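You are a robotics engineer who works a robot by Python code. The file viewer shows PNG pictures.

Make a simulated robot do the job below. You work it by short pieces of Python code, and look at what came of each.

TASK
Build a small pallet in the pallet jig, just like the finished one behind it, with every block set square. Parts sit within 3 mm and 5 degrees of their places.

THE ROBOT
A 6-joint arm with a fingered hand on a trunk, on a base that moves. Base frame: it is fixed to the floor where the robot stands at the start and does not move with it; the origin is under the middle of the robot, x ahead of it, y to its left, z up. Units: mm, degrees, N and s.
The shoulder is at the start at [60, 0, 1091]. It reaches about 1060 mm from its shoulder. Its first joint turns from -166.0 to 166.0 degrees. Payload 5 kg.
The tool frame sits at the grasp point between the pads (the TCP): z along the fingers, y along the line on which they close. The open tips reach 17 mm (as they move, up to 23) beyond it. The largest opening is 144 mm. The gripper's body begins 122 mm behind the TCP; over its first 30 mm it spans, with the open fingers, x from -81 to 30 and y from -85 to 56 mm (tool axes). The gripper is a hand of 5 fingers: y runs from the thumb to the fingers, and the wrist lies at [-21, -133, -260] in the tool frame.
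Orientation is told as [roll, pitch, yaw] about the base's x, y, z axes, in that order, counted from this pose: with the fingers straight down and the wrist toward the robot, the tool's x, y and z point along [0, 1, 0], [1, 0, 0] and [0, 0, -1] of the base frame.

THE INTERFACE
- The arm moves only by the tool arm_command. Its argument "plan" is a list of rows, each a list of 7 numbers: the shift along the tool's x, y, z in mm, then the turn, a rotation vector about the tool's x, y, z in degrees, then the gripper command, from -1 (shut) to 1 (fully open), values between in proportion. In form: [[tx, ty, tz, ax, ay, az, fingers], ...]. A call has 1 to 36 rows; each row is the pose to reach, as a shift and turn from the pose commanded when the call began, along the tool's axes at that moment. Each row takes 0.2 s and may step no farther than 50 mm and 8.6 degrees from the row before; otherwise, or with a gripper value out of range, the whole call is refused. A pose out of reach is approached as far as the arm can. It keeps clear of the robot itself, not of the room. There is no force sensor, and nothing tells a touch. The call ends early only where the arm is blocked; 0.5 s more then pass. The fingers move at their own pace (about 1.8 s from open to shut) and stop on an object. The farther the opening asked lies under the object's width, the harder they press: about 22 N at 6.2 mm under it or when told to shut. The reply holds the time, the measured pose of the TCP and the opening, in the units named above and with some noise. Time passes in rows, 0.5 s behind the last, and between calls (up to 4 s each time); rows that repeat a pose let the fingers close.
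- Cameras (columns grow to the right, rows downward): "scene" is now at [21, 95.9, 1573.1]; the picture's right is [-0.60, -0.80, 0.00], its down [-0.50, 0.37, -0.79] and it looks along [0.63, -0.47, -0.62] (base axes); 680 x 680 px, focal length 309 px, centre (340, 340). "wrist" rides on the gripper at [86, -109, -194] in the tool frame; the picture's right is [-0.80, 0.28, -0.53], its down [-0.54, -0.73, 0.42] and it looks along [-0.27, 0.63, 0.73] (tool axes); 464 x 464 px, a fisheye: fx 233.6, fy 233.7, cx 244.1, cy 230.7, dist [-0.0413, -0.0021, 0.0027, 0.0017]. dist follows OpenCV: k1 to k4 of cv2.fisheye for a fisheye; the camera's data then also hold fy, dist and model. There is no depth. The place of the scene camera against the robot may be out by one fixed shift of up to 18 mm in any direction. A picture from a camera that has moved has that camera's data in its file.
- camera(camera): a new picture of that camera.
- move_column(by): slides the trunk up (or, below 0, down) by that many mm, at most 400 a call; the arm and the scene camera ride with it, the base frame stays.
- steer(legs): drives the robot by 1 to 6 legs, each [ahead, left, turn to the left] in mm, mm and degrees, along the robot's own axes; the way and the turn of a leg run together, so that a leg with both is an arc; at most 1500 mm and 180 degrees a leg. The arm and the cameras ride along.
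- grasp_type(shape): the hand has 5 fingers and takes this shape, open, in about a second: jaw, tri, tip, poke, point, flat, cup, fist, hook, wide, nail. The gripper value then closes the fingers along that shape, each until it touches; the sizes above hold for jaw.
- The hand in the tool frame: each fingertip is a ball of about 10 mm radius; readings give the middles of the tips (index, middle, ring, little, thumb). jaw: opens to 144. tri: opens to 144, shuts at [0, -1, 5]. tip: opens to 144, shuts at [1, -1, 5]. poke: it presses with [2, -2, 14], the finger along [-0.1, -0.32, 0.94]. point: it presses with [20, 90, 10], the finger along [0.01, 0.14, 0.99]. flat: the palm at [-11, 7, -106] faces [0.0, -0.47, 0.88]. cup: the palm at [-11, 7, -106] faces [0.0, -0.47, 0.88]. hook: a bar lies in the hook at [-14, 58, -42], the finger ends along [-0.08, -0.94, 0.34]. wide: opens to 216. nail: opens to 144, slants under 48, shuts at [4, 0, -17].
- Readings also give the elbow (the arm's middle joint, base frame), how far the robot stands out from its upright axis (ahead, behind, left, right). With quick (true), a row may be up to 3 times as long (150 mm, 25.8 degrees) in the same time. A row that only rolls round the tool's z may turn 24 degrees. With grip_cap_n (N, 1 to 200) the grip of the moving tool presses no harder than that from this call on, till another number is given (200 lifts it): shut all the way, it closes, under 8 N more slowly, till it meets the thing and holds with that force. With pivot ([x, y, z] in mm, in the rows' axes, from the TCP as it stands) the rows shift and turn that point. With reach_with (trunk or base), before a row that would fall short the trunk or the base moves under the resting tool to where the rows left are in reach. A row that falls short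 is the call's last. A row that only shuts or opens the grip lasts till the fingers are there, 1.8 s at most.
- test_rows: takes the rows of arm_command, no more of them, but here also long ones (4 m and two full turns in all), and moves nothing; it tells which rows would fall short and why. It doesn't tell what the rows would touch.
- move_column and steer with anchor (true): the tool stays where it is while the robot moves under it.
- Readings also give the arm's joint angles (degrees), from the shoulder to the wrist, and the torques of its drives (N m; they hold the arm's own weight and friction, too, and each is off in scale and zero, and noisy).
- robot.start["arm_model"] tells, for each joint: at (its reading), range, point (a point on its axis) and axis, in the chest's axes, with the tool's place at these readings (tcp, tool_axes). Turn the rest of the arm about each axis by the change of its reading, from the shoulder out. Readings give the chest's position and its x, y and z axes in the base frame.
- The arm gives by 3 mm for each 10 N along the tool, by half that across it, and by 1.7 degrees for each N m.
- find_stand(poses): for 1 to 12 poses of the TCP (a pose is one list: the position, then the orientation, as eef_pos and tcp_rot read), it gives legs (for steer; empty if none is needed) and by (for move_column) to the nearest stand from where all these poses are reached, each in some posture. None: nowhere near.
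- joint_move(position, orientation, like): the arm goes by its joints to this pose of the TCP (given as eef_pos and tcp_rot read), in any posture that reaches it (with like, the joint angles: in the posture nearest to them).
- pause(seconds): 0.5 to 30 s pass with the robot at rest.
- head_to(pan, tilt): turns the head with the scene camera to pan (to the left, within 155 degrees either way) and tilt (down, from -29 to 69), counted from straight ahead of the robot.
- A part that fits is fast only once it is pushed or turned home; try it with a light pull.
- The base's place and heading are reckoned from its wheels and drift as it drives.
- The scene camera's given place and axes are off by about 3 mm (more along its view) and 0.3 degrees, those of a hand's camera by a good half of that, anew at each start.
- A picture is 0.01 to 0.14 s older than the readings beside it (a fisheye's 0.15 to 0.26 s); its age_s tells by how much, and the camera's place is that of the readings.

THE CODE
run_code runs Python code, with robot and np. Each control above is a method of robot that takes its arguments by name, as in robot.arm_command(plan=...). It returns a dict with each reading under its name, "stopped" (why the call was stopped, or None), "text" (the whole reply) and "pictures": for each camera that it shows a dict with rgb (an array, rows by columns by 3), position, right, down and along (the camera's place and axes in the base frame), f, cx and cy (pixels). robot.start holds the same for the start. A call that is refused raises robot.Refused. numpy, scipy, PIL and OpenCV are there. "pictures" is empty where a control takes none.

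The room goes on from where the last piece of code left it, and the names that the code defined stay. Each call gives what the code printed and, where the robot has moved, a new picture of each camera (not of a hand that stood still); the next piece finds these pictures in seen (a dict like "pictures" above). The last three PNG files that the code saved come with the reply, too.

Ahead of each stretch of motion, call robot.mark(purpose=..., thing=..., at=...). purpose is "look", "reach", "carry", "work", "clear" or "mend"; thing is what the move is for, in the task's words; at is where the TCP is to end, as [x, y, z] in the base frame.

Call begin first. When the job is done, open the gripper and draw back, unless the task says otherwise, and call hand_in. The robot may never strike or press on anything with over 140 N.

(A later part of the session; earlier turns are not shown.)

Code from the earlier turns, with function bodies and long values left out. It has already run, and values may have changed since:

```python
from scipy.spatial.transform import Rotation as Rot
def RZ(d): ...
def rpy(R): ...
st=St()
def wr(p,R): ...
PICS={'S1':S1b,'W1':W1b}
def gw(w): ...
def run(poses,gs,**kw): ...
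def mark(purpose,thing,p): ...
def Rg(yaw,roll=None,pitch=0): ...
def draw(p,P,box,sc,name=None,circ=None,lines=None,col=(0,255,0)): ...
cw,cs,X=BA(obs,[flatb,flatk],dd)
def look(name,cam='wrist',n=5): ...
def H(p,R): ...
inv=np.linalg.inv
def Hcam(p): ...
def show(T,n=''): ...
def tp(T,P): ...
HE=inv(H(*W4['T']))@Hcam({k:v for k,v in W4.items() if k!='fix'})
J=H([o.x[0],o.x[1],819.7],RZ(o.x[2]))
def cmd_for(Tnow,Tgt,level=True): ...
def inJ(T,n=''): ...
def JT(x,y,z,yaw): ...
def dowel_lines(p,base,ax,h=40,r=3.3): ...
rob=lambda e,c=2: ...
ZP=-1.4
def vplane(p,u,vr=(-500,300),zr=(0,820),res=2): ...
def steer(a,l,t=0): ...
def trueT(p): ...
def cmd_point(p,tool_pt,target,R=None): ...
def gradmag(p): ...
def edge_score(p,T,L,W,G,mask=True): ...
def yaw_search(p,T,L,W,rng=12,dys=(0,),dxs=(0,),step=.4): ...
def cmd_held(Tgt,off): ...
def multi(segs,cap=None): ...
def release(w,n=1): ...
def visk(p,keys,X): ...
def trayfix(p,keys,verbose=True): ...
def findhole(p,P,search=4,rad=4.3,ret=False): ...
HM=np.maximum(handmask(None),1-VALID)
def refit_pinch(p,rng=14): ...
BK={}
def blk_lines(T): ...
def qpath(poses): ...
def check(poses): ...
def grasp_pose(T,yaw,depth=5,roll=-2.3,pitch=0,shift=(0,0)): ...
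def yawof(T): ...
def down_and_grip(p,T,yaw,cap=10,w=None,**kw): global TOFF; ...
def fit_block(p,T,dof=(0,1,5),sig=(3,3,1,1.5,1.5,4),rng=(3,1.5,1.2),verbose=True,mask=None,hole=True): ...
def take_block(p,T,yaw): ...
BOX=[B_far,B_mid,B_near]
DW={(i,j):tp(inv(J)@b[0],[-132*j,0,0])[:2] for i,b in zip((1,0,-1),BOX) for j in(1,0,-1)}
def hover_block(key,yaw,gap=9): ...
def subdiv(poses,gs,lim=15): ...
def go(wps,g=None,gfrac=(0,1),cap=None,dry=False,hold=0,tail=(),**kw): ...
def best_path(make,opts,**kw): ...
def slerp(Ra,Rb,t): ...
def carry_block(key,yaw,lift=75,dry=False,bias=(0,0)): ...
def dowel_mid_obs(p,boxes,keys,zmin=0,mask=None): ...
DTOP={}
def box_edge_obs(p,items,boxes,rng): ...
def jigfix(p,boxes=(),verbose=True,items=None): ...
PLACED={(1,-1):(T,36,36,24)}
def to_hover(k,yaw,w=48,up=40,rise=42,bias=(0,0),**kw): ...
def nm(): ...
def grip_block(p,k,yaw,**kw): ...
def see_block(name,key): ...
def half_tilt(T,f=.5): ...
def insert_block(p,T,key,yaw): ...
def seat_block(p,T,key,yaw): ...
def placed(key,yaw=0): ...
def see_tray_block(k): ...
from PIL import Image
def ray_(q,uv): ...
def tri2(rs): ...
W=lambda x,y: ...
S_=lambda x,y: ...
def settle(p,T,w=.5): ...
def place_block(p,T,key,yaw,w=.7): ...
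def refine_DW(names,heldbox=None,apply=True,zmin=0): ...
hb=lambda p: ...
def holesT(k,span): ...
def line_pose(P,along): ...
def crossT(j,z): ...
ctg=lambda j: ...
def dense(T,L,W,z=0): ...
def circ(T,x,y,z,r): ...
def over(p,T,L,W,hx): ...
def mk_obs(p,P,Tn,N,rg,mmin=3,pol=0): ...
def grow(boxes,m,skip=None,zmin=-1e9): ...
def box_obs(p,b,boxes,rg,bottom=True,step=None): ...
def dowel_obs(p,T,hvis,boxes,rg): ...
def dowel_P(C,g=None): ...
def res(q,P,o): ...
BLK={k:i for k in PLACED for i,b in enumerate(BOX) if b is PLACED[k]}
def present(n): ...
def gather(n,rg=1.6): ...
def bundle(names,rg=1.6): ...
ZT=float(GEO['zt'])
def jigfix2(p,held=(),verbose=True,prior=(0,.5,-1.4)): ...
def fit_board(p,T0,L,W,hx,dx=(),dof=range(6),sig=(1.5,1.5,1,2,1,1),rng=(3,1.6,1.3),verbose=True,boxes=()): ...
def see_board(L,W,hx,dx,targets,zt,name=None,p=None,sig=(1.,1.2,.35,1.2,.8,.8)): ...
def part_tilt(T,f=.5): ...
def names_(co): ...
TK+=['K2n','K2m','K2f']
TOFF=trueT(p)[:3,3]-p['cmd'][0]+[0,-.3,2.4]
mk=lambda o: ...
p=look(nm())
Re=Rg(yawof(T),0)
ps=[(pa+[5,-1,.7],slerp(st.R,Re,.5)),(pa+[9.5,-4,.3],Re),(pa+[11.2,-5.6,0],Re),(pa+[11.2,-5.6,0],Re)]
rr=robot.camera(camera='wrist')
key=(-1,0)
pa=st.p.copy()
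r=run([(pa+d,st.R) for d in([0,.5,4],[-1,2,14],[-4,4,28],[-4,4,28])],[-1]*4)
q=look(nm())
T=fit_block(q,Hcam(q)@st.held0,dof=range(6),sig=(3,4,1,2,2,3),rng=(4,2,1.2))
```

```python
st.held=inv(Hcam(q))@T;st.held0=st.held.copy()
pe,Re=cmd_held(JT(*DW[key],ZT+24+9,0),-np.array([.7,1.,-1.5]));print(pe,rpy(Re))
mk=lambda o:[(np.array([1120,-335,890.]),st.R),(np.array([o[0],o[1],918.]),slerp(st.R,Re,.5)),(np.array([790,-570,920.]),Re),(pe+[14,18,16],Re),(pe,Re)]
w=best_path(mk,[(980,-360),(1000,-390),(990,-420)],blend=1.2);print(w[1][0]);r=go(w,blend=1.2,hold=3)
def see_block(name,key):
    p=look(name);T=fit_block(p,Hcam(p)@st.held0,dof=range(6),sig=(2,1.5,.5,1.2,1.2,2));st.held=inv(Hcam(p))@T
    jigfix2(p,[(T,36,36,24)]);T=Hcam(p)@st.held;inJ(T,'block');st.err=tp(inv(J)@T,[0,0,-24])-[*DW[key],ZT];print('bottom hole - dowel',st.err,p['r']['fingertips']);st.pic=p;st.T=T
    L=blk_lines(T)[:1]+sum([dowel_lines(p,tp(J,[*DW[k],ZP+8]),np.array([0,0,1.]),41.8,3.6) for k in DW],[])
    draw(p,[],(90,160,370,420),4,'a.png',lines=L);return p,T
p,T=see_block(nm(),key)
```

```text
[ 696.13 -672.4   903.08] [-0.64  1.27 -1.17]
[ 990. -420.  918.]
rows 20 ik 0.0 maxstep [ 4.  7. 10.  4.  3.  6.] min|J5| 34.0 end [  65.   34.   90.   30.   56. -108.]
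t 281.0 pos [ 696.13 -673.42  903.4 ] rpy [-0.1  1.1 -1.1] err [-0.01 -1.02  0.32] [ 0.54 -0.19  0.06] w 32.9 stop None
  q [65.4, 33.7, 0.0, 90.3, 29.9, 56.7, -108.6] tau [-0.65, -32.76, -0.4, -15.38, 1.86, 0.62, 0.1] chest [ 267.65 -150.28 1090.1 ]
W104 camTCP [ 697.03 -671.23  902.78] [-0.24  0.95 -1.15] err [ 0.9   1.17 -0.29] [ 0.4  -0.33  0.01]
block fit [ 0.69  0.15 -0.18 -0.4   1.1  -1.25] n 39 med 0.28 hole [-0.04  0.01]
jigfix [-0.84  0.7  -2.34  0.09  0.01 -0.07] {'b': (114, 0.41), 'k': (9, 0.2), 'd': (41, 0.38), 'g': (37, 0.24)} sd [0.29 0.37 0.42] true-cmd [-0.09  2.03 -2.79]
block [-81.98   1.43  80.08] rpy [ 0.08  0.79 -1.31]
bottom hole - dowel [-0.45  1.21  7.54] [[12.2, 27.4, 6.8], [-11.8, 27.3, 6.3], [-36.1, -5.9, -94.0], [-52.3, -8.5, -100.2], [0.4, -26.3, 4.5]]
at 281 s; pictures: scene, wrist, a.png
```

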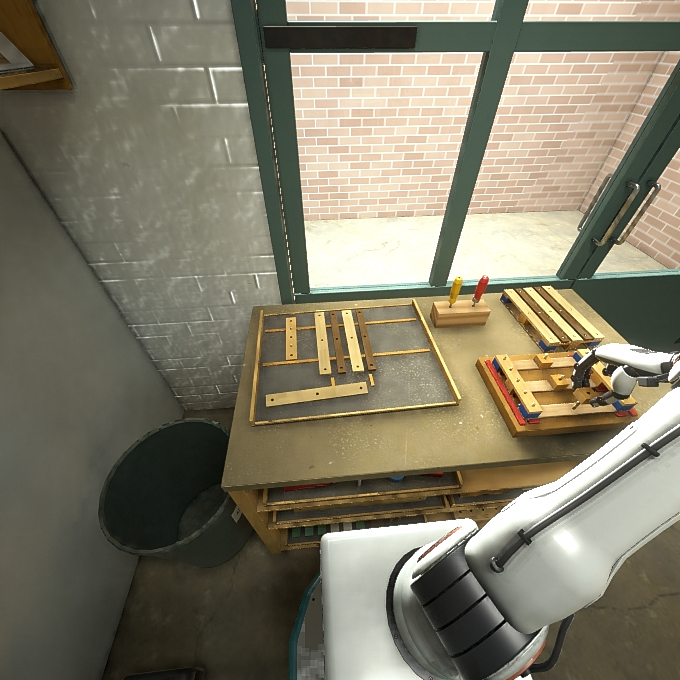

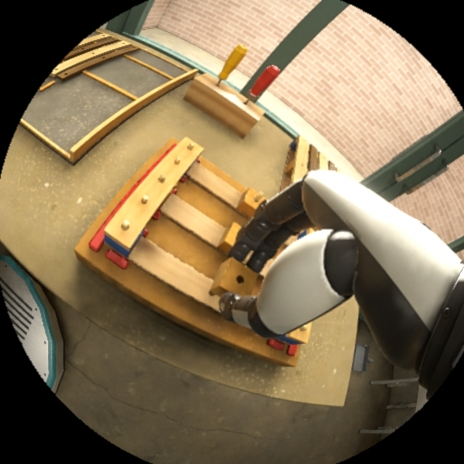

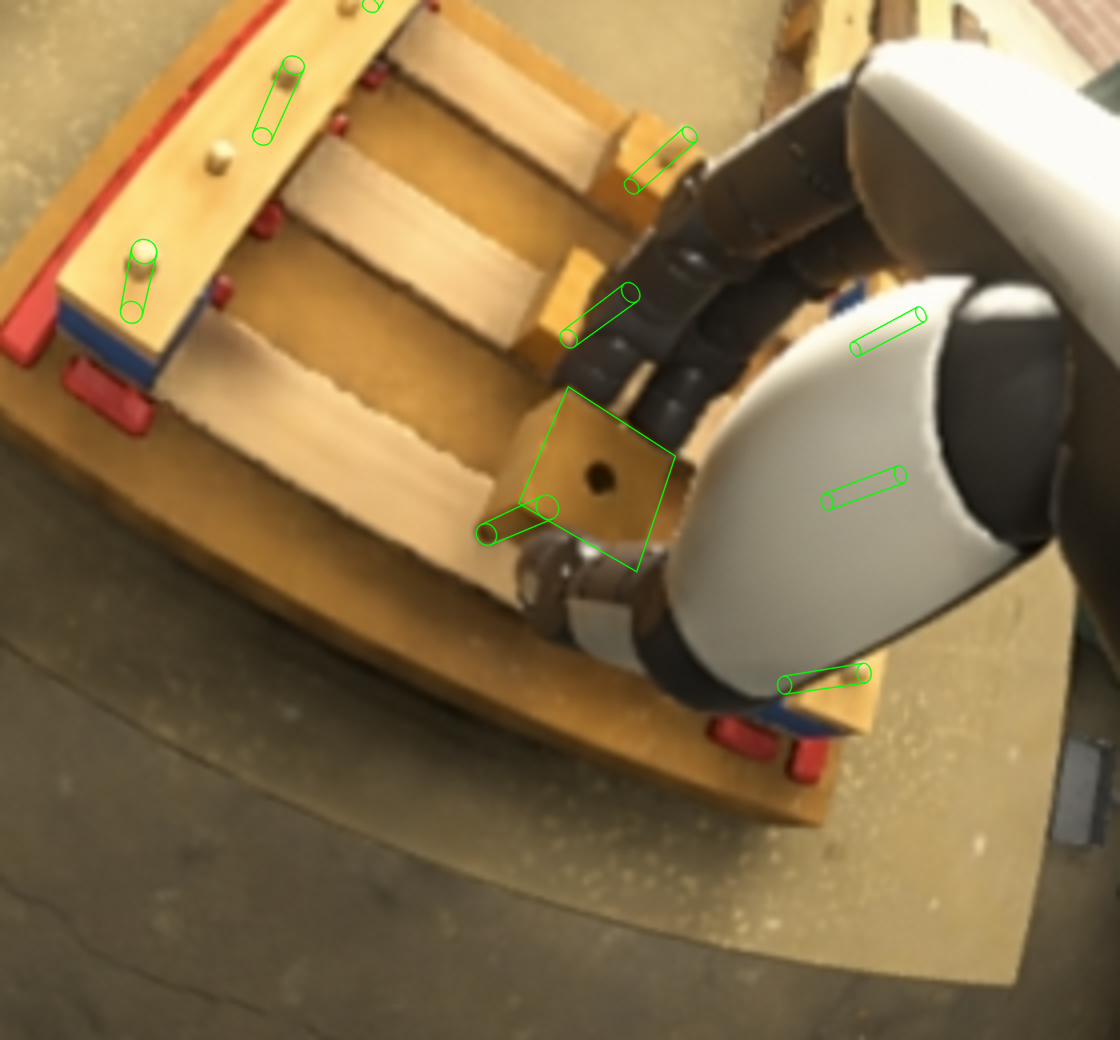

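```python
def seat_block(p,T,key,yaw):
    T=half_tilt(T);ps=[cmd_for(T,JT(*DW[key],30.6+z,yaw)) for z in(25,16,8,2.5,-.5,-1.5,-1.5)]
    run(ps,[-1]*len(ps));p=look(nm());T=Hcam(p)@st.held;jigfix2(p,[(T,36,36,24)]);T=Hcam(p)@st.held;inJ(T,'no slip')
    T=fit_block(p,JT(*DW[key],30.6,yawof(inv(J)@T)),dof=(0,1,2,5),sig=(1,1,1,1,1,4),hole=False);inJ(T,'seated');st.pic=p;st.T=T
    draw(p,[],(170,220,310,360),6,'a.png',lines=blk_lines(JT(*DW[key],30.6,yaw))[:2]+dowel_lines(p,tp(J,[*DW[key],30.6]),np.array([0,0,1.]),18,3.6));return p,T
JM0=np.array([.5,1.3])
try: p,T=place_block(p,T,key,0.5,w=.7)
except AssertionError: p,T=st.pic,st.T;print('halted')
```

```text
rows 4 ik 0.0 maxstep [0. 0. 0. 0. 1. 1.] min|J5| 57.0 end [  66.   34.   90.   30.   57. -111.]
t 281.9 pos [ 696.49 -673.93  897.3 ] rpy [-0.5  0.7  0.2] err [ 0.52 -0.76 -0.72] [ 0.19 -0.18 -0.44] w 32.9 stop None
  q [65.6, 34.4, 0.0, 90.1, 30.6, 57.0, -111.0] tau [0.5, -32.12, 0.14, -15.23, 1.93, 0.91, 0.1] chest [ 267.65 -150.28 1090.1 ]
W105 camTCP [ 697.41 -671.84  897.54] [-0.56  0.53  0.28] err [ 1.44  1.33 -0.48] [ 0.14 -0.34 -0.37]
block fit [ 0.54  0.37 -0.1  -0.71  1.6  -1.08] n 39 med 0.13 hole [-0.07  0.03]
jigfix [-0.93  0.9  -3.38  0.06  0.03 -0.08] {'b': (115, 0.36), 'k': (7, 0.11), 'd': (38, 0.28), 'g': (37, 0.21)} sd [0.28 0.37 0.38] true-cmd [ 0.29  2.27 -3.98]
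block [-81.88   1.18  73.94] rpy [-0.58  0.89  0.27]
bottom hole - dowel [-0.38  0.68  1.4 ] [[12.2, 27.4, 6.8], [-11.8, 27.3, 6.3], [-36.1, -5.9, -94.0], [-52.3, -8.5, -100.2], [0.4, -26.3, 4.5]]
t 283.0 pos [ 697.17 -676.86  885.7 ] rpy [-0.   0.5  0.7] err [ 1.13 -3.25 -1.9 ] [ 0.41  0.08 -0.17] w 32.9 stop None
  q [65.8, 35.9, 0.0, 89.5, 31.4, 57.2, -112.4] tau [0.54, -33.12, -0.34, -14.47, 1.83, 0.66, 0.09] chest [ 267.68 -150.38 1090.1 ]
W106 camTCP [ 696.32 -673.85  886.31] [-0.12  0.36  0.67] err [ 0.28 -0.24 -1.29] [ 0.3  -0.07 -0.2 ]
block fit [ 0.69  0.52 -0.15 -0.98  1.66 -0.72] n 41 med 0.15 hole [-0.09  0.02]
jigfix [ 0.65  1.82 -1.1   0.02 -0.03 -0.04] {'b': (119, 0.34), 'k': (8, 0.41), 'd': (41, 0.3), 'g': (37, 0.16)} sd [0.26 0.35 0.34] true-cmd [ 0.94  1.58 -2.35]
block [-80.98   0.24  65.1 ] rpy [-0.43  0.71  1.06]
bottom hole - dowel [ 0.59 -0.2  -7.44] [[12.2, 27.4, 6.8], [-11.8, 27.3, 6.3], [-36.1, -5.9, -94.0], [-52.3, -8.5, -100.2], [0.4, -26.3, 4.5]]
t 284.9 pos [ 696.01 -675.44  852.  ] rpy [-0.2 -0.1  0.2] err [ 0.73 -1.97  0.43] [ 0.01 -0.17 -0.1 ] w 32.1 stop None
  q [66.0, 38.7, 0.0, 90.5, 35.6, 54.0, -115.5] tau [0.49, -31.42, -0.4, -13.57, 1.31, 0.64, 0.12] chest [ 267.62 -150.19 1090.1 ]
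W107 camTCP [ 697.26 -673.68  851.96] [-0.11 -0.15  0.21] err [ 1.98 -0.21  0.39] [ 0.09 -0.23 -0.1 ]
jigfix [-0.02  1.79 -2.59 -0.1   0.04 -0.09] {'b': (128, 0.32), 'k': (8, 0.33), 'd': (65, 0.31), 'g': (16, 0.4)} sd [0.2  0.31 0.29] true-cmd [ 1.69  1.06 -2.1 ]
no slip [-80.99  -0.16  29.35] rpy [-0.55  0.26  0.56]
block fit [ 0.25 -0.71 -0.76  0.    0.   -0.5 ] n 39 med 0.25 hole [ 0.03 -0.09]
seated [-81.61  -0.45  29.84] rpy [0.   0.   0.06]
at 285 s; pictures: scene, wrist, a.png
```

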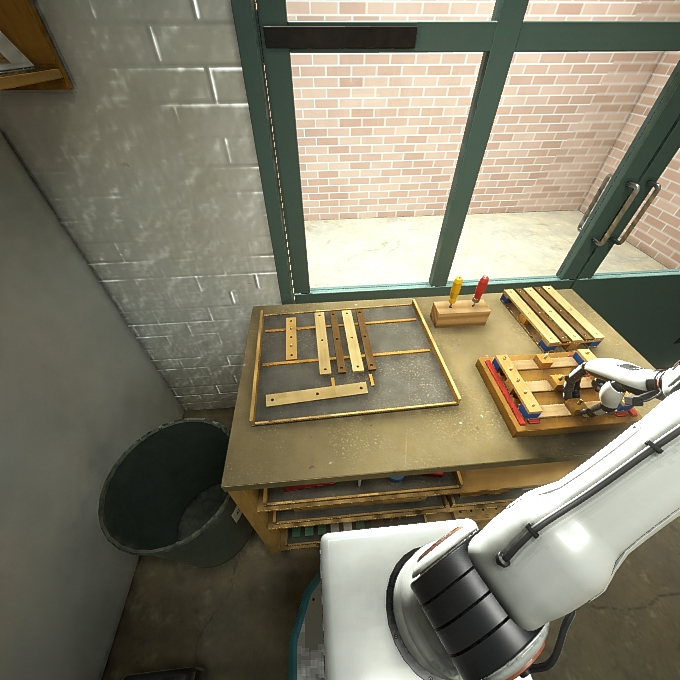

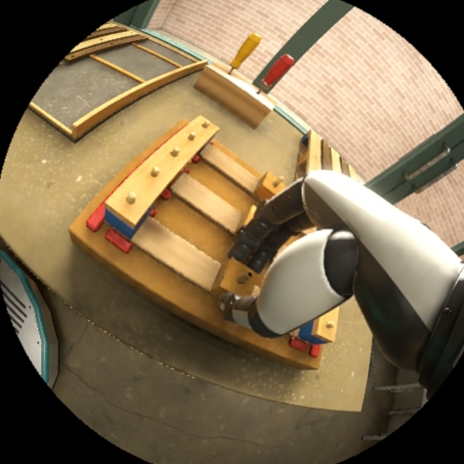

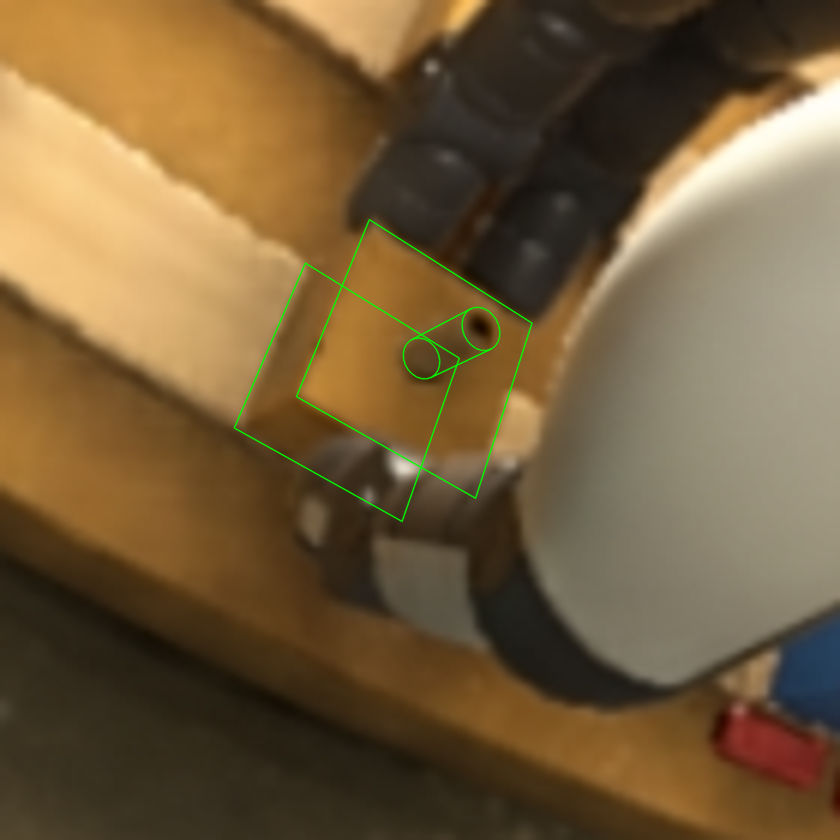

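```python
PLACED[key]=(JT(*DW[key],30.6,0),36,36,23.5);BOX.append(PLACED[key]);BLK[key]=len(BOX)-1;DTOP[key]=24
print([X['C1'+s_] for s_ in'nmf'])
def pitchR(a): return Rot.from_euler('y',a,degrees=True).as_matrix()
d=X['C1f']-X['C1n'];T0=H((X['C1f']+X['C1n'])/2,RZ(np.degrees(np.arctan2(d[1],d[0])))@pitchR(-2.95));ims=[]
for n in('W71','W72'):
    pp=PICS[n];T1=fit_board(pp,T0,200,36,(-82,0,82),(-41,41),sig=(2,2,1,1,.5,1));show(T1,n)
    ims.append(draw(pp,[],(220,310,370,450),4,lines=[dense(T1,200,36),dense(T1,200,36,-8)]+[circ(T1,x,0,0,4.5) for x in(-82,0,82)]))
Image.fromarray(np.hstack(ims)).save('a.png');BK['C1']=T0
def grasp_board(T,flip,x=0,depth=2.5,roll=-1.2,y=0):
    """flip=+1: fingers on the board's +y side; the hand takes the board's tilt"""
    R=T[:3,:3]@Rg(90*flip,roll);return tp(T,[x,y,-depth])-R@np.array([0,-.7,5.])-TOFF,R
TOFF=np.array([5.,-2,2.]);pe,Re=grasp_board(T0,1,-12,2.2);print(pe,rpy(Re),wr(pe,Re),wr(pe+[0,0,30],Re))
```

```text
[array([1005.17,  102.74,  799.34]), array([1087.02,  104.  ,  803.09]), array([1167.7 ,  104.82,  807.92])]
board fit [ 1.37  0.66 -0.78  2.04 -0.54 -0.31 -0.38 -0.23] sd [0.36 0.33 0.63 0.62 0.21 0.13] {'s': (83, 0.14), 't': (29, 0.31), 'h-82': (16, 0.15), 'h0': (16, 0.21), 'h82': (16, 0.2), 'd-41': (9, 0.26), 'd41': (8, 0.2)}
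W71 [1087.84  104.46  802.92] rpy [ 2.05 -3.48  0.41]
board fit [ 0.34  0.01  0.01  0.13 -0.22 -0.35 -0.04 -0.17] sd [0.63 0.47 0.72 0.52 0.2  0.16] {'s': (55, 0.04), 't': (40, 0.04), 'h0': (16, 0.09), 'h82': (16, 0.05), 'd-41': (9, 0.27), 'd41': (9, 0.26)}
W72 [1086.77  103.8   803.66] rpy [ 0.15 -3.17  0.38]
[1069.3   106.22  803.82] [-2.95 -1.2  90.8 ] 761.0342558969722 760.5066787083454
at 285 s; pictures: a.png
```

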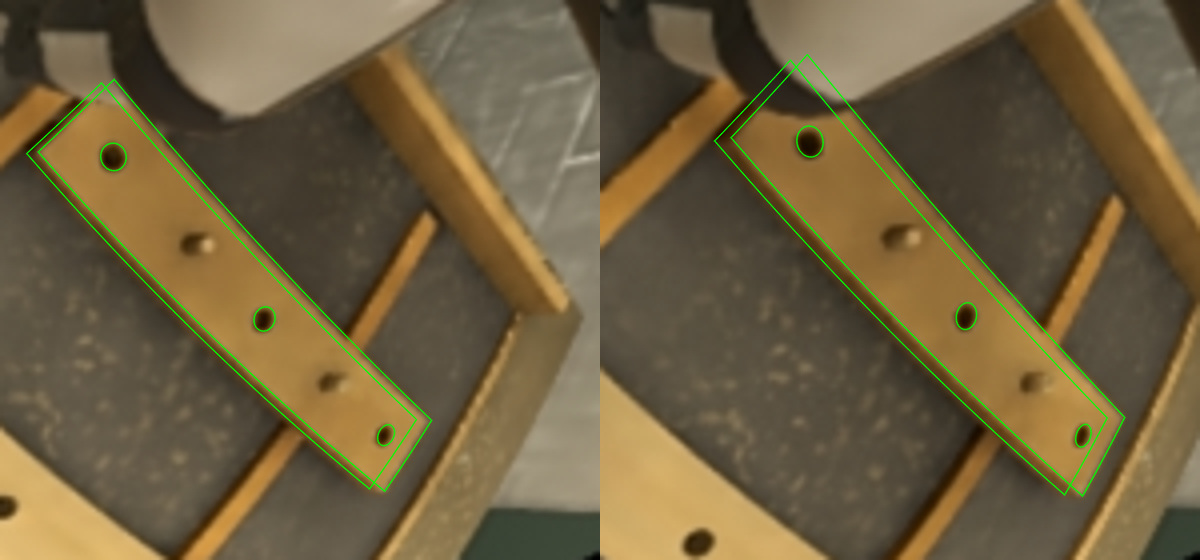

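```python
BK['C1']=H([1087,104,802.8],RZ(.45)@pitchR(-3.1));pe,Re=grasp_board(BK['C1'],1,-16,2.);ph=pe+[0,0,30]
release(48);st.thing='cross board';mark('reach',st.thing,pe)
mk=lambda o:[(st.p+[0,0,52],st.R),(np.array([o[1],-280,918.]),slerp(st.R,Re,o[0])),(ph+[-18,-35,26],slerp(st.R,Re,.96)),(ph,Re)]
w=best_path(mk,[(f,u) for f in(.3,.45,.6) for u in(860,900)],blend=1.2)
r=go(w,blend=1.2,hold=2,g=gw(45));p=look(nm());trayfix(p,TK)
T=fit_board(p,BK['C1'],200,36,(-82,0),(-41,),sig=(2,2,1,.7,.4,1));show(T,'C1')
draw(p,[],(110,190,330,380),5,'a.png',lines=[dense(T,200,36)]+[circ(T,x,0,0,4.5) for x in(-82,0,82)]);print(tp(trueT(p),np.array(r['fingertips'])[[0,1,4]]))
```

```text
t 286.4 pos [ 697.4  -674.18  851.  ] rpy [-0.1 -0.1  0.2] err [ 2.12 -0.71 -0.57] [ 0.11 -0.17 -0.1 ] w 48.3 stop None
  q [66.0, 38.8, 0.0, 90.6, 35.7, 54.0, -115.6] tau [-0.07, -33.08, 0.06, -14.32, 1.83, 0.96, 0.06] chest [ 267.55 -150.31 1090.1 ]
rows 26 ik 0.0 maxstep [ 4.  7. 11.  3.  4.  3.] min|J5| 54.0 end [ -10.   73.   32.   16.   84. -119.]
t 292.5 pos [1068.77  104.19  833.  ] rpy [-3.  -1.3 90.5] err [ 2.91 -2.28  0.06] [ 0.1   0.1  -0.01] w 46.6 stop None
  q [-9.2, 73.4, 0.0, 30.6, 15.3, 84.9, -119.0] tau [0.21, -41.75, 0.05, -16.45, 2.51, 1.02, 0.13] chest [ 267.71 -146.71 1091.1 ]
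W108 camTCP [1069.18  104.23  834.58] [-3.   -1.31 90.41] err [ 3.33 -2.23  1.63] [ 0.12  0.1  -0.1 ]
fix [ 0.94  0.4  -1.42  0.04  0.03 -0.01] res px [0.13 0.17 0.26 0.31 0.1  0.11]
['D3l', 'D1n', 'D1m', 'K1m', 'D1f', 'K1f'] true-cmd [ 4.18 -1.71  0.25]
board fit [-0.26  0.38  0.38  0.15  0.22  0.42  0.01 -0.27] sd [0.14 0.44 0.82 0.57 0.36 0.24] {'s': (37, 0.05), 't': (16, 0.15), 'h-82': (16, 0.1), 'd-41': (7, 0.25)}
C1 [1086.72  104.38  803.17] rpy [ 0.13 -2.88  0.88]
[[1057.95  136.93  827.13]
 [1082.01  136.87  828.57]
 [1070.66   70.56  828.89]]
at 292 s; pictures: scene, wrist, a.png
```

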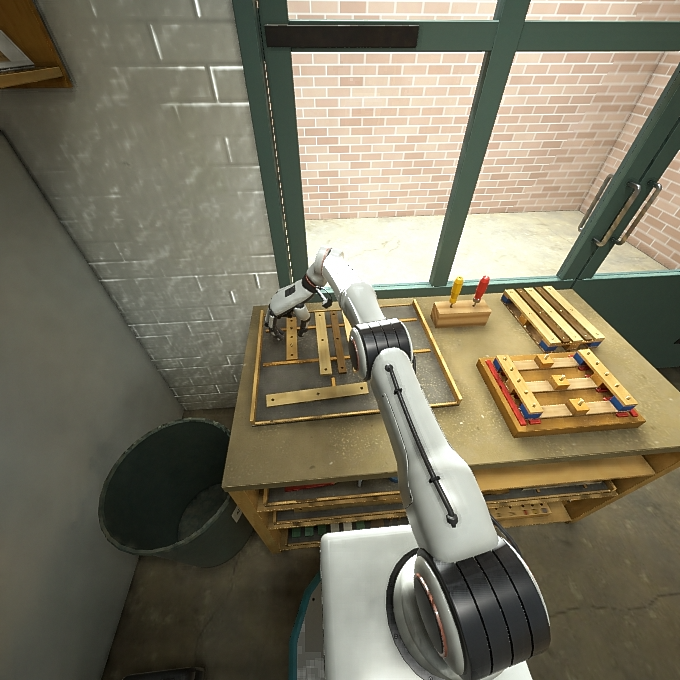

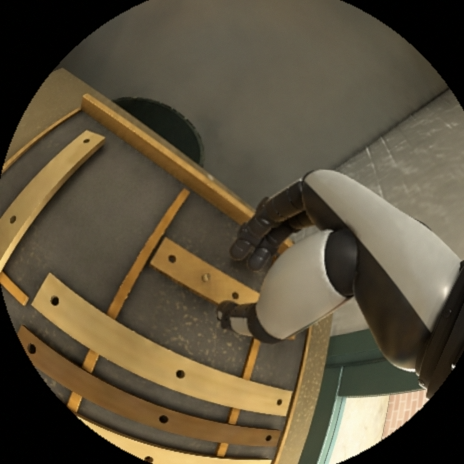

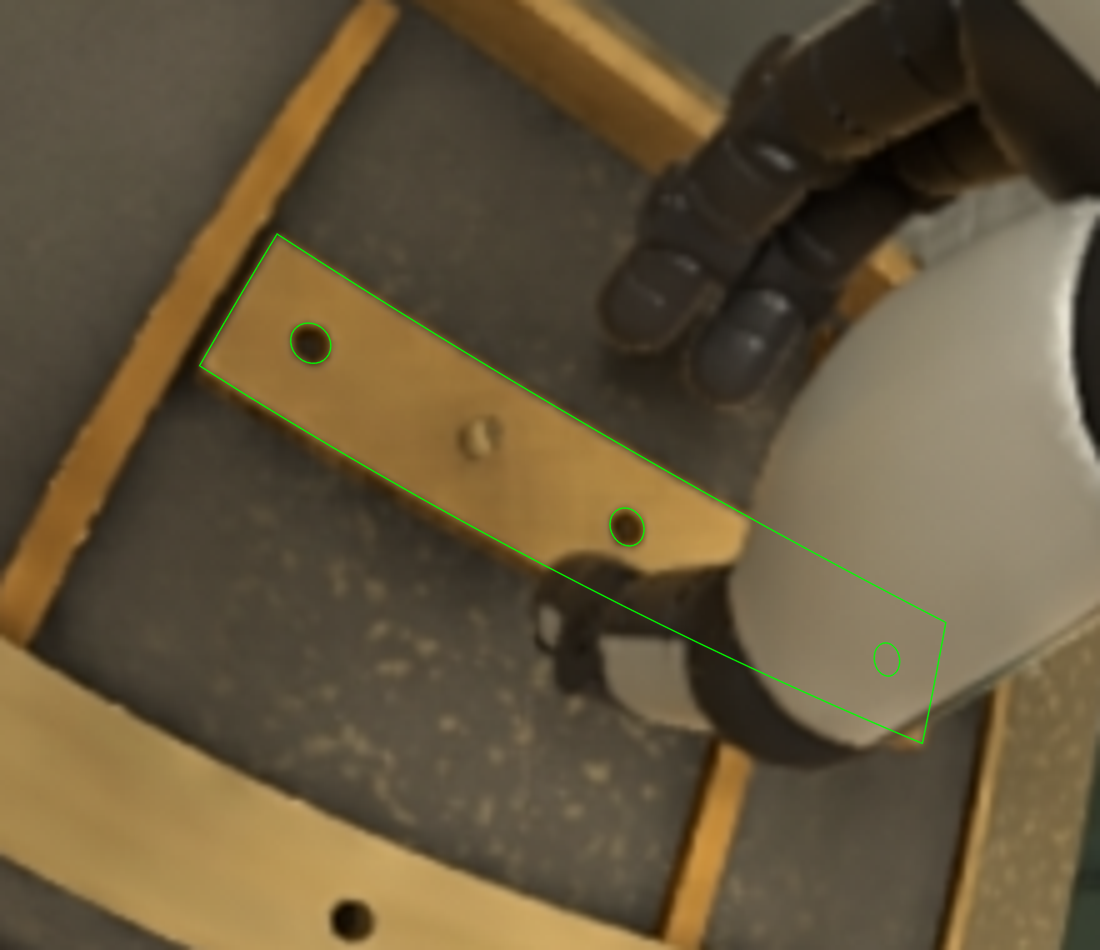

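```python
BK['C1']=H([1086.8,104.3,802.9],RZ(.7)@pitchR(-3.0));TOFF=trueT(p)[:3,3]-p['cmd'][0]+[0,0,1.6];pe,Re=grasp_board(BK['C1'],1,-16,2.,roll=-1.4)
r=go([(np.r_[pe[:2],pe[2]+16],Re),(pe,Re)],vmax=12,blend=.6,g=gw(42),gfrac=(0,.5),hold=1,tail=[(None,-1)],cap=14);print(r['fingertips'])
q=look(nm());trayfix(q,TK);print(tp(trueT(q),np.array(r['fingertips'])[[0,1,4]]))
T=fit_board(q,BK['C1']@H([0,0,0],RZ(180)),200,36,(0,82),(41,),sig=(2,3,.3,.5,.3,1));show(T,'C1');st.held=inv(Hcam(q))@T;st.held0=st.held.copy();show(HE@st.held,'in tool')
draw(q,[],(140,215,320,345),6,'a.png',lines=[dense(T,200,36)]+[circ(T,x,0,0,4.5) for x in(0,82)]);
```

```text
rows 7 ik 0.0 maxstep [0. 1. 1. 1. 1. 0.] min|J5| 83.0 end [  -9.   76.   30.   17.   83. -120.]
t 294.7 pos [1071.76  105.    807.9 ] rpy [-3.1 -1.  90.2] err [ 5.29 -1.39  4.67] [-0.4  -0.1  -0.58] w 32.9 stop None
  q [-9.4, 76.7, 0.0, 28.1, 15.5, 83.9, -118.9] tau [-0.71, -38.51, -0.49, -15.02, 2.49, 0.91, -0.02] chest [ 267.45 -146.89 1091.  ]
[[12.0, 24.0, 5.5], [-11.7, 23.4, 5.0], [-34.8, -10.1, -80.6], [-50.6, -10.7, -90.0], [-0.2, -28.9, 4.3]]
W109 camTCP [1071.77  105.23  807.77] [-3.09 -1.13 90.3 ] err [ 5.3  -1.16  4.54] [-0.27 -0.09 -0.47]
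fix [ 0.09 -0.13 -0.54  0.04  0.06  0.05] res px [0.12 0.21 0.29 0.32 0.14 0.05]
['D3l', 'D1n', 'D1m', 'K1m', 'D1f', 'K1f'] true-cmd [ 5.1  -1.07  4.01]
[[1059.73  129.36  801.61]
 [1083.38  128.87  803.34]
 [1072.17   76.51  802.37]]
board fit [-0.02  0.33  0.13 -0.28  0.02  0.1   0.03 -0.27] sd [0.12 0.32 0.28 0.42 0.24 0.25] {'s': (34, 0.22), 't': (16, 0.34), 'h82': (16, 0.08), 'd41': (7, 0.91)}
C1 [1086.82  103.97  803.03] rpy [  -0.27    3.02 -179.2 ]
in tool [-14.99  -1.52   4.97] rpy [-179.12    0.01   -0.51]
at 295 s; pictures: scene, wrist, a.png
```

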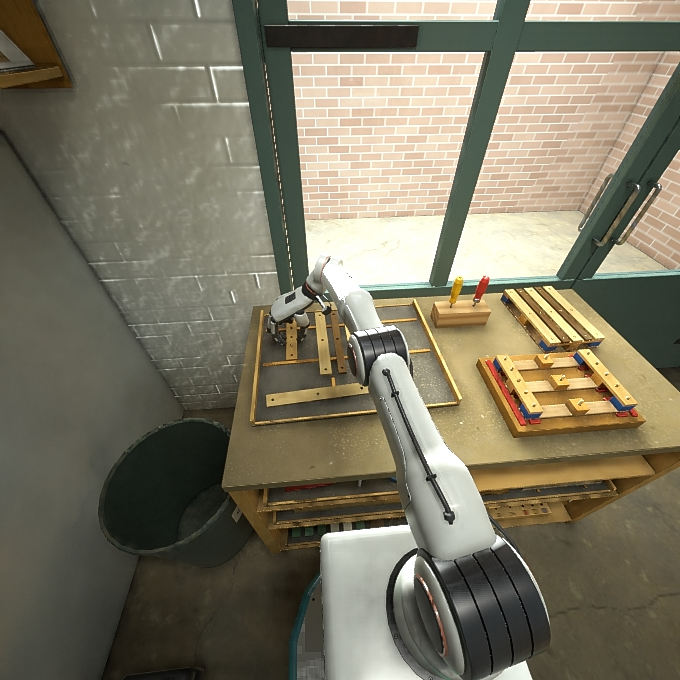

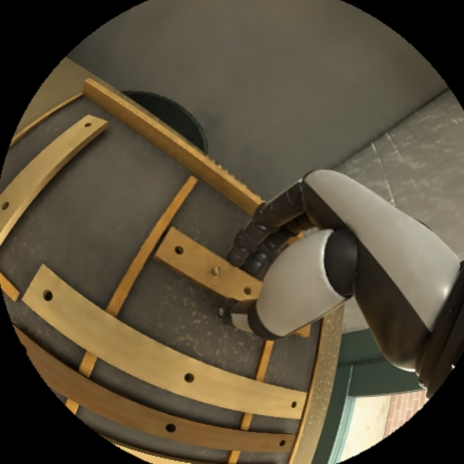

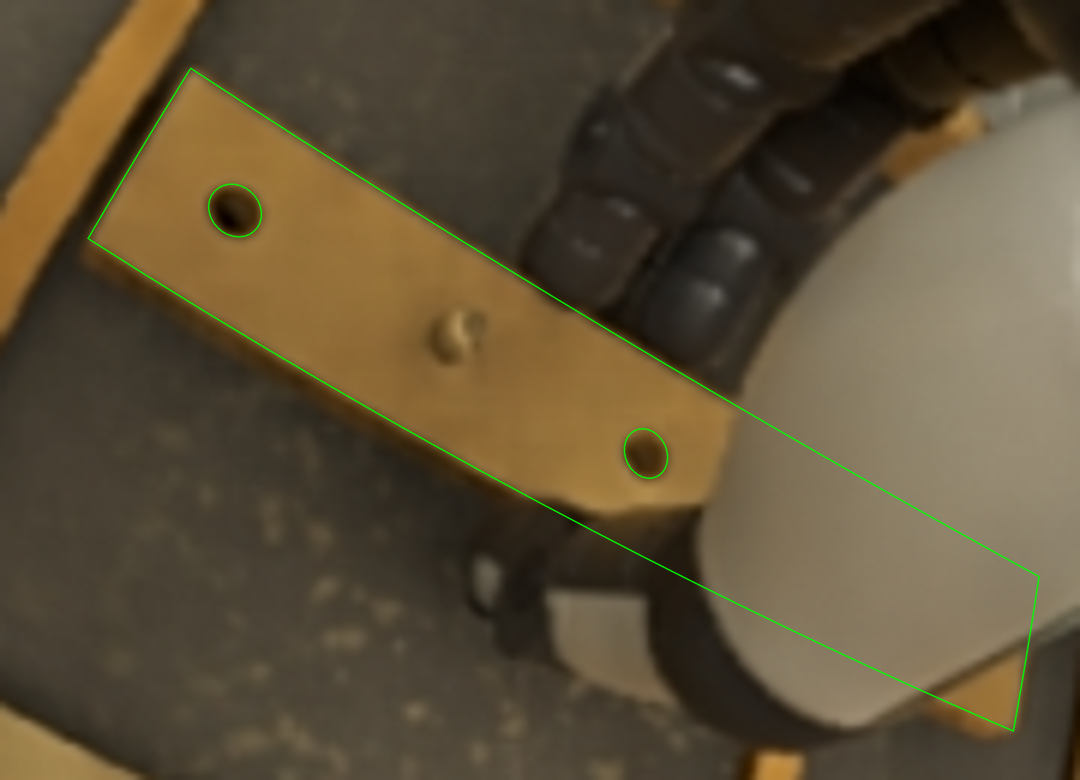

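```python
mark('mend','cross board',st.p+[0,0,-2.5]);pa=st.p.copy()
r=run([(pa,st.R),(pa+[0,0,-2.8],st.R),(pa+[0,0,-2.8],st.R),(pa+[0,0,-2.8],st.R)],[gw(41),gw(41),gw(41),-1],grip_cap_n=14);print(r['fingertips'])
q=look(nm());trayfix(q,TK);print(tp(trueT(q),np.array(r['fingertips'])[[0,1,4]]))
T=fit_board(q,T,200,36,(0,82),(41,),sig=(2,3,.3,.5,.3,1));show(T,'C1');st.held=inv(Hcam(q))@T;st.held0=st.held.copy();show(HE@st.held,'in tool')
draw(q,[],(140,215,320,345),6,'a.png',lines=[dense(T,200,36)]+[circ(T,x,0,0,4.5) for x in(0,82)]);
jc=0;pe,Re=cmd_held(crossT(jc,ZT+8+10),-np.array([2.5,1,-2.]));print(pe,rpy(Re))
def Ry_(y): return RZ(y-rpy(Re)[2])@Re
mk=lambda o:[(st.p+[0,0,16],st.R),(st.p+[-8,-12,65],st.R),(np.array([o[0],-60,o[3]]),Ry_(o[1])),(np.array([o[0],-230,o[3]]),Ry_(o[2])),(np.array([890,-420,925.]),Ry_(min(o[2]-25,-60))),(pe+[10,26,18],Re),(pe,Re)]
opts=[(u,a,b,z) for u in(1030,1080) for a,b in((45,-15),(30,-35),(20,-50)) for z in(915,950)]
w=best_path(mk,opts,blend=1.2,wmax=8.3);ps=go(w,blend=1.2,hold=3,dry=True,wmax=8.3);print([(x[0].round(0).tolist(),round(rpy(x[1])[2])) for x in ps])
```

```text
t 296.9 pos [1071.18  103.15  808.1 ] rpy [-3.1 -0.9 90.2] err [ 4.7  -3.24  7.67] [-0.5  -0.1  -0.58] w 31.7 stop None
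  q [-9.4, 77.0, 0.0, 27.6, 15.3, 84.1, -118.8] tau [-0.51, -36.03, -0.12, -13.69, 1.85, 0.47, -0.13] chest [ 268.65 -148.1  1090.8 ]
[[12.5, 24.1, 5.9], [-11.7, 23.4, 5.0], [-34.7, -10.0, -81.7], [-51.2, -11.5, -90.8], [1.1, -28.8, 3.6]]
W110 camTCP [1072.17  104.66  807.69] [-3.13 -1.05 90.26] err [ 5.7  -1.72  7.27] [-0.34 -0.13 -0.51]
fix [-0.02  0.82 -1.04  0.04  0.06  0.06] res px [0.09 0.19 0.31 0.31 0.13 0.07]
['D3l', 'D1n', 'D1m', 'K1m', 'D1f', 'K1f'] true-cmd [ 5.37 -0.68  6.24]
[[1059.54  129.86  800.56]
 [1083.66  129.25  802.75]
 [1071.1    76.98  802.46]]
board fit [ 0.01 -1.07  0.16 -0.23  0.01 -0.55  0.01 -0.22] sd [0.11 0.26 0.28 0.42 0.24 0.21] {'s': (36, 0.18), 't': (16, 0.27), 'h82': (16, 0.14), 'd41': (9, 0.63)}
C1 [1086.78  105.04  803.2 ] rpy [  -0.53    3.03 -179.75]
in tool [-14.72  -0.82   4.25] rpy [-179.44    0.04    0.02]
[ 793.35 -676.21  892.49] [ -0.04  -0.56 -90.95]
rows 35 ik 0.0 maxstep [ 3.  7.  8. 10.  6. 15.] min|J5| 29.0 end [ 41.  35.  90. -60.  45.  72.]
[([1065.0, 105.0, 814.0], 91), ([1062.0, 99.0, 844.0], 91), ([1061.0, 76.0, 875.0], 85), ([1065.0, 49.0, 890.0], 77), ([1068.0, 23.0, 905.0], 69), ([1072.0, -4.0, 919.0], 62), ([1076.0, -31.0, 934.0], 54), ([1079.0, -57.0, 947.0], 46), ([1080.0, -81.0, 950.0], 38), ([1080.0, -103.0, 950.0], 30), ([1080.0, -126.0, 950.0], 22), ([1080.0, -148.0, 950.0], 14), ([1080.0, -171.0, 950.0], 6), ([1080.0, -182.0, 950.0], 2), ([1080.0, -193.0, 950.0], -2), ([1080.0, -205.0, 950.0], -6), ([1079.0, -216.0, 950.0], -10), ([1066.0, -243.0, 948.0], -18), ([1038.0, -272.0, 944.0], -25), ([1010.0, -300.0, 941.0], -32), ([981.0, -329.0, 937.0], -38), ([953.0, -357.0, 933.0], -45), ([925.0, -385.0, 930.0], -52), ([897.0, -415.0, 926.0], -58), ([879.0, -450.0, 923.0], -64), ([864.0, -488.0, 921.0], -69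), ([850.0, -526.0, 918.0], -74), ([836.0, -563.0, 916.0], -79), ([822.0, -601.0, 914.0], -84), ([808.0, -638.0, 910.0], -89), ([798.0, -665.0, 899.0], -91), ([793.0, -676.0, 892.0], -91), ([793.0, -676.0, 892.0], -91), ([793.0, -676.0, 892.0], -91), ([793.0, -676.0, 892.0], -91)]
at 297 s; pictures: scene, wrist, a.png
```

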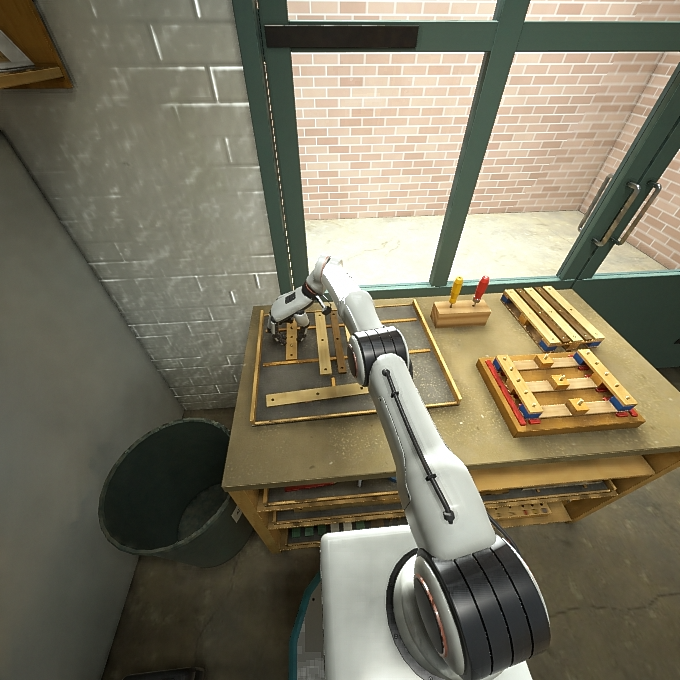

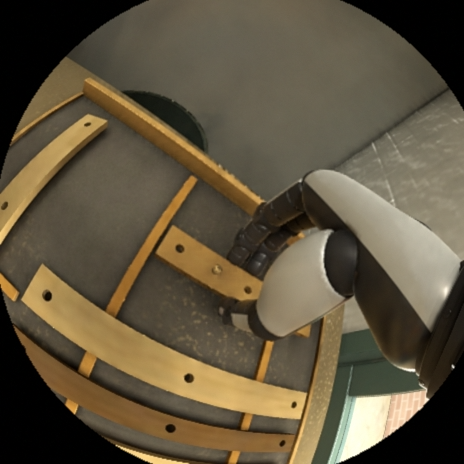

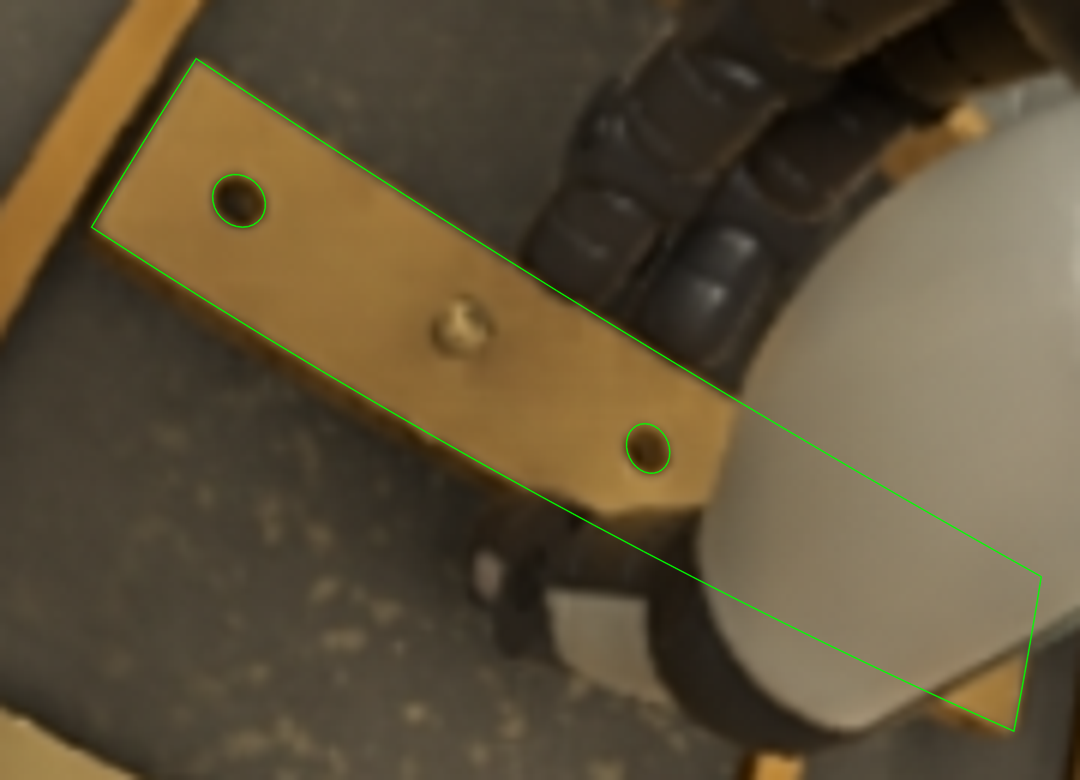

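```python
mark('carry','cross board',pe-[0,0,28]);r=go(w,blend=1.2,hold=3,wmax=8.3)
p,T=see_board(200,36,(0,82),(41,),ctg(jc),ZT,sig=(1.,1.2,.6,1.5,1.2,.8))
```

```text
rows 35 ik 0.0 maxstep [ 3.  7.  8. 10.  6. 15.] min|J5| 29.0 end [ 41.  35.  90. -60.  45.  72.]
t 304.7 pos [ 796.4  -677.34  891.8 ] rpy [ -0.1  -0.6 -91.4] err [ 3.05 -1.13 -0.69] [-0.03  0.06 -0.45] w 31.1 stop None
  q [40.4, 35.5, 0.0, 89.6, -59.8, 45.5, 72.6] tau [-0.28, -33.45, -0.26, -15.61, -1.57, -0.67, 0.17] chest [ 268.52 -149.71 1089.8 ]
W111 camTCP [ 797.09 -676.7   891.37] [  0.07  -0.67 -91.28] err [ 3.74 -0.48 -1.11] [-0.11 -0.11 -0.33]
board fit [ 0.38  0.74  0.03 -3.1  -2.35 -0.08  0.14  0.13] sd [0.15 0.38 0.49 0.9  0.38 0.3 ] {'s': (37, 0.16), 't': (15, 1.06), 'h82': (13, 0.24), 'd41': (7, 1.13)}
jigfix [-0.93  0.3  -0.95  0.1  -0.06 -0.05] {'b': (148, 0.3), 'k': (3, 0.65), 'd': (39, 0.47), 'g': (44, 0.11)} sd [0.29 0.31 0.24] true-cmd [ 2.92  0.23 -2.34]
board [ 1.1   0.12 66.19] rpy [-3.11 -2.53 -0.48]
bottom holes - dowel tips [[1.4, 0.1, 6.0], [1.2, -0.2, 9.7], [0.9, -1.1, 13.3]] [[12.1, 23.3, 5.0], [-12.1, 23.9, 5.9], [-35.4, -6.0, -92.9], [-51.7, -8.2, -99.8], [-0.8, -28.9, 4.6]]
at 305 s; pictures: scene, wrist, a.png
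```

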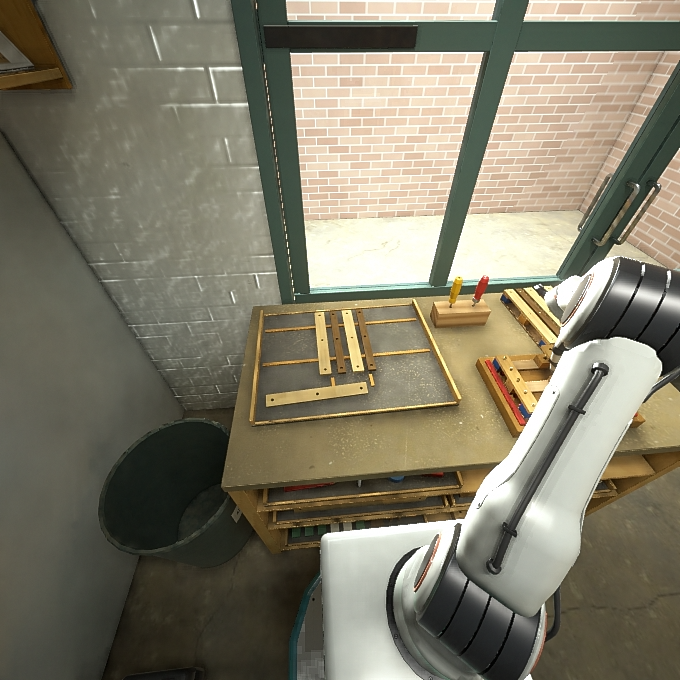

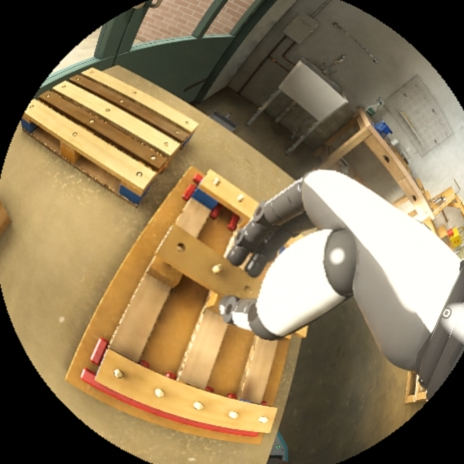

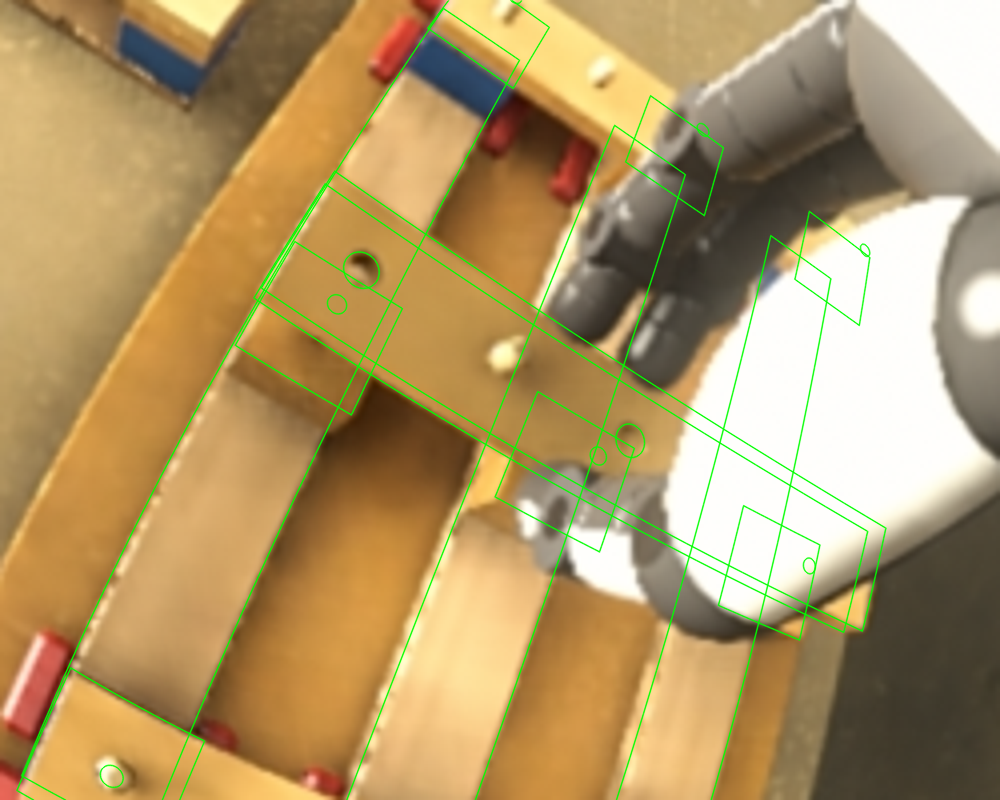

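```python
ims=[];pp=PICS['W110'];T110=Hcam(pp)@st.held0
for a,b in((pp,T110),(p,T)):
    Ls=[dense(b,200,36),dense(b,200,36,-8)]+[circ(b,x,0,0,4.5) for x in(0,82)]+[circ(b,41,0,8,2.5)]
    ims.append(draw(a,[],(148,215,318,345),6,lines=Ls))
Image.fromarray(np.vstack(ims)).save('a.png');draw(p,[],(148,215,318,345),6,'b.png');
```

```text
at 305 s; pictures: a.png, b.png
```

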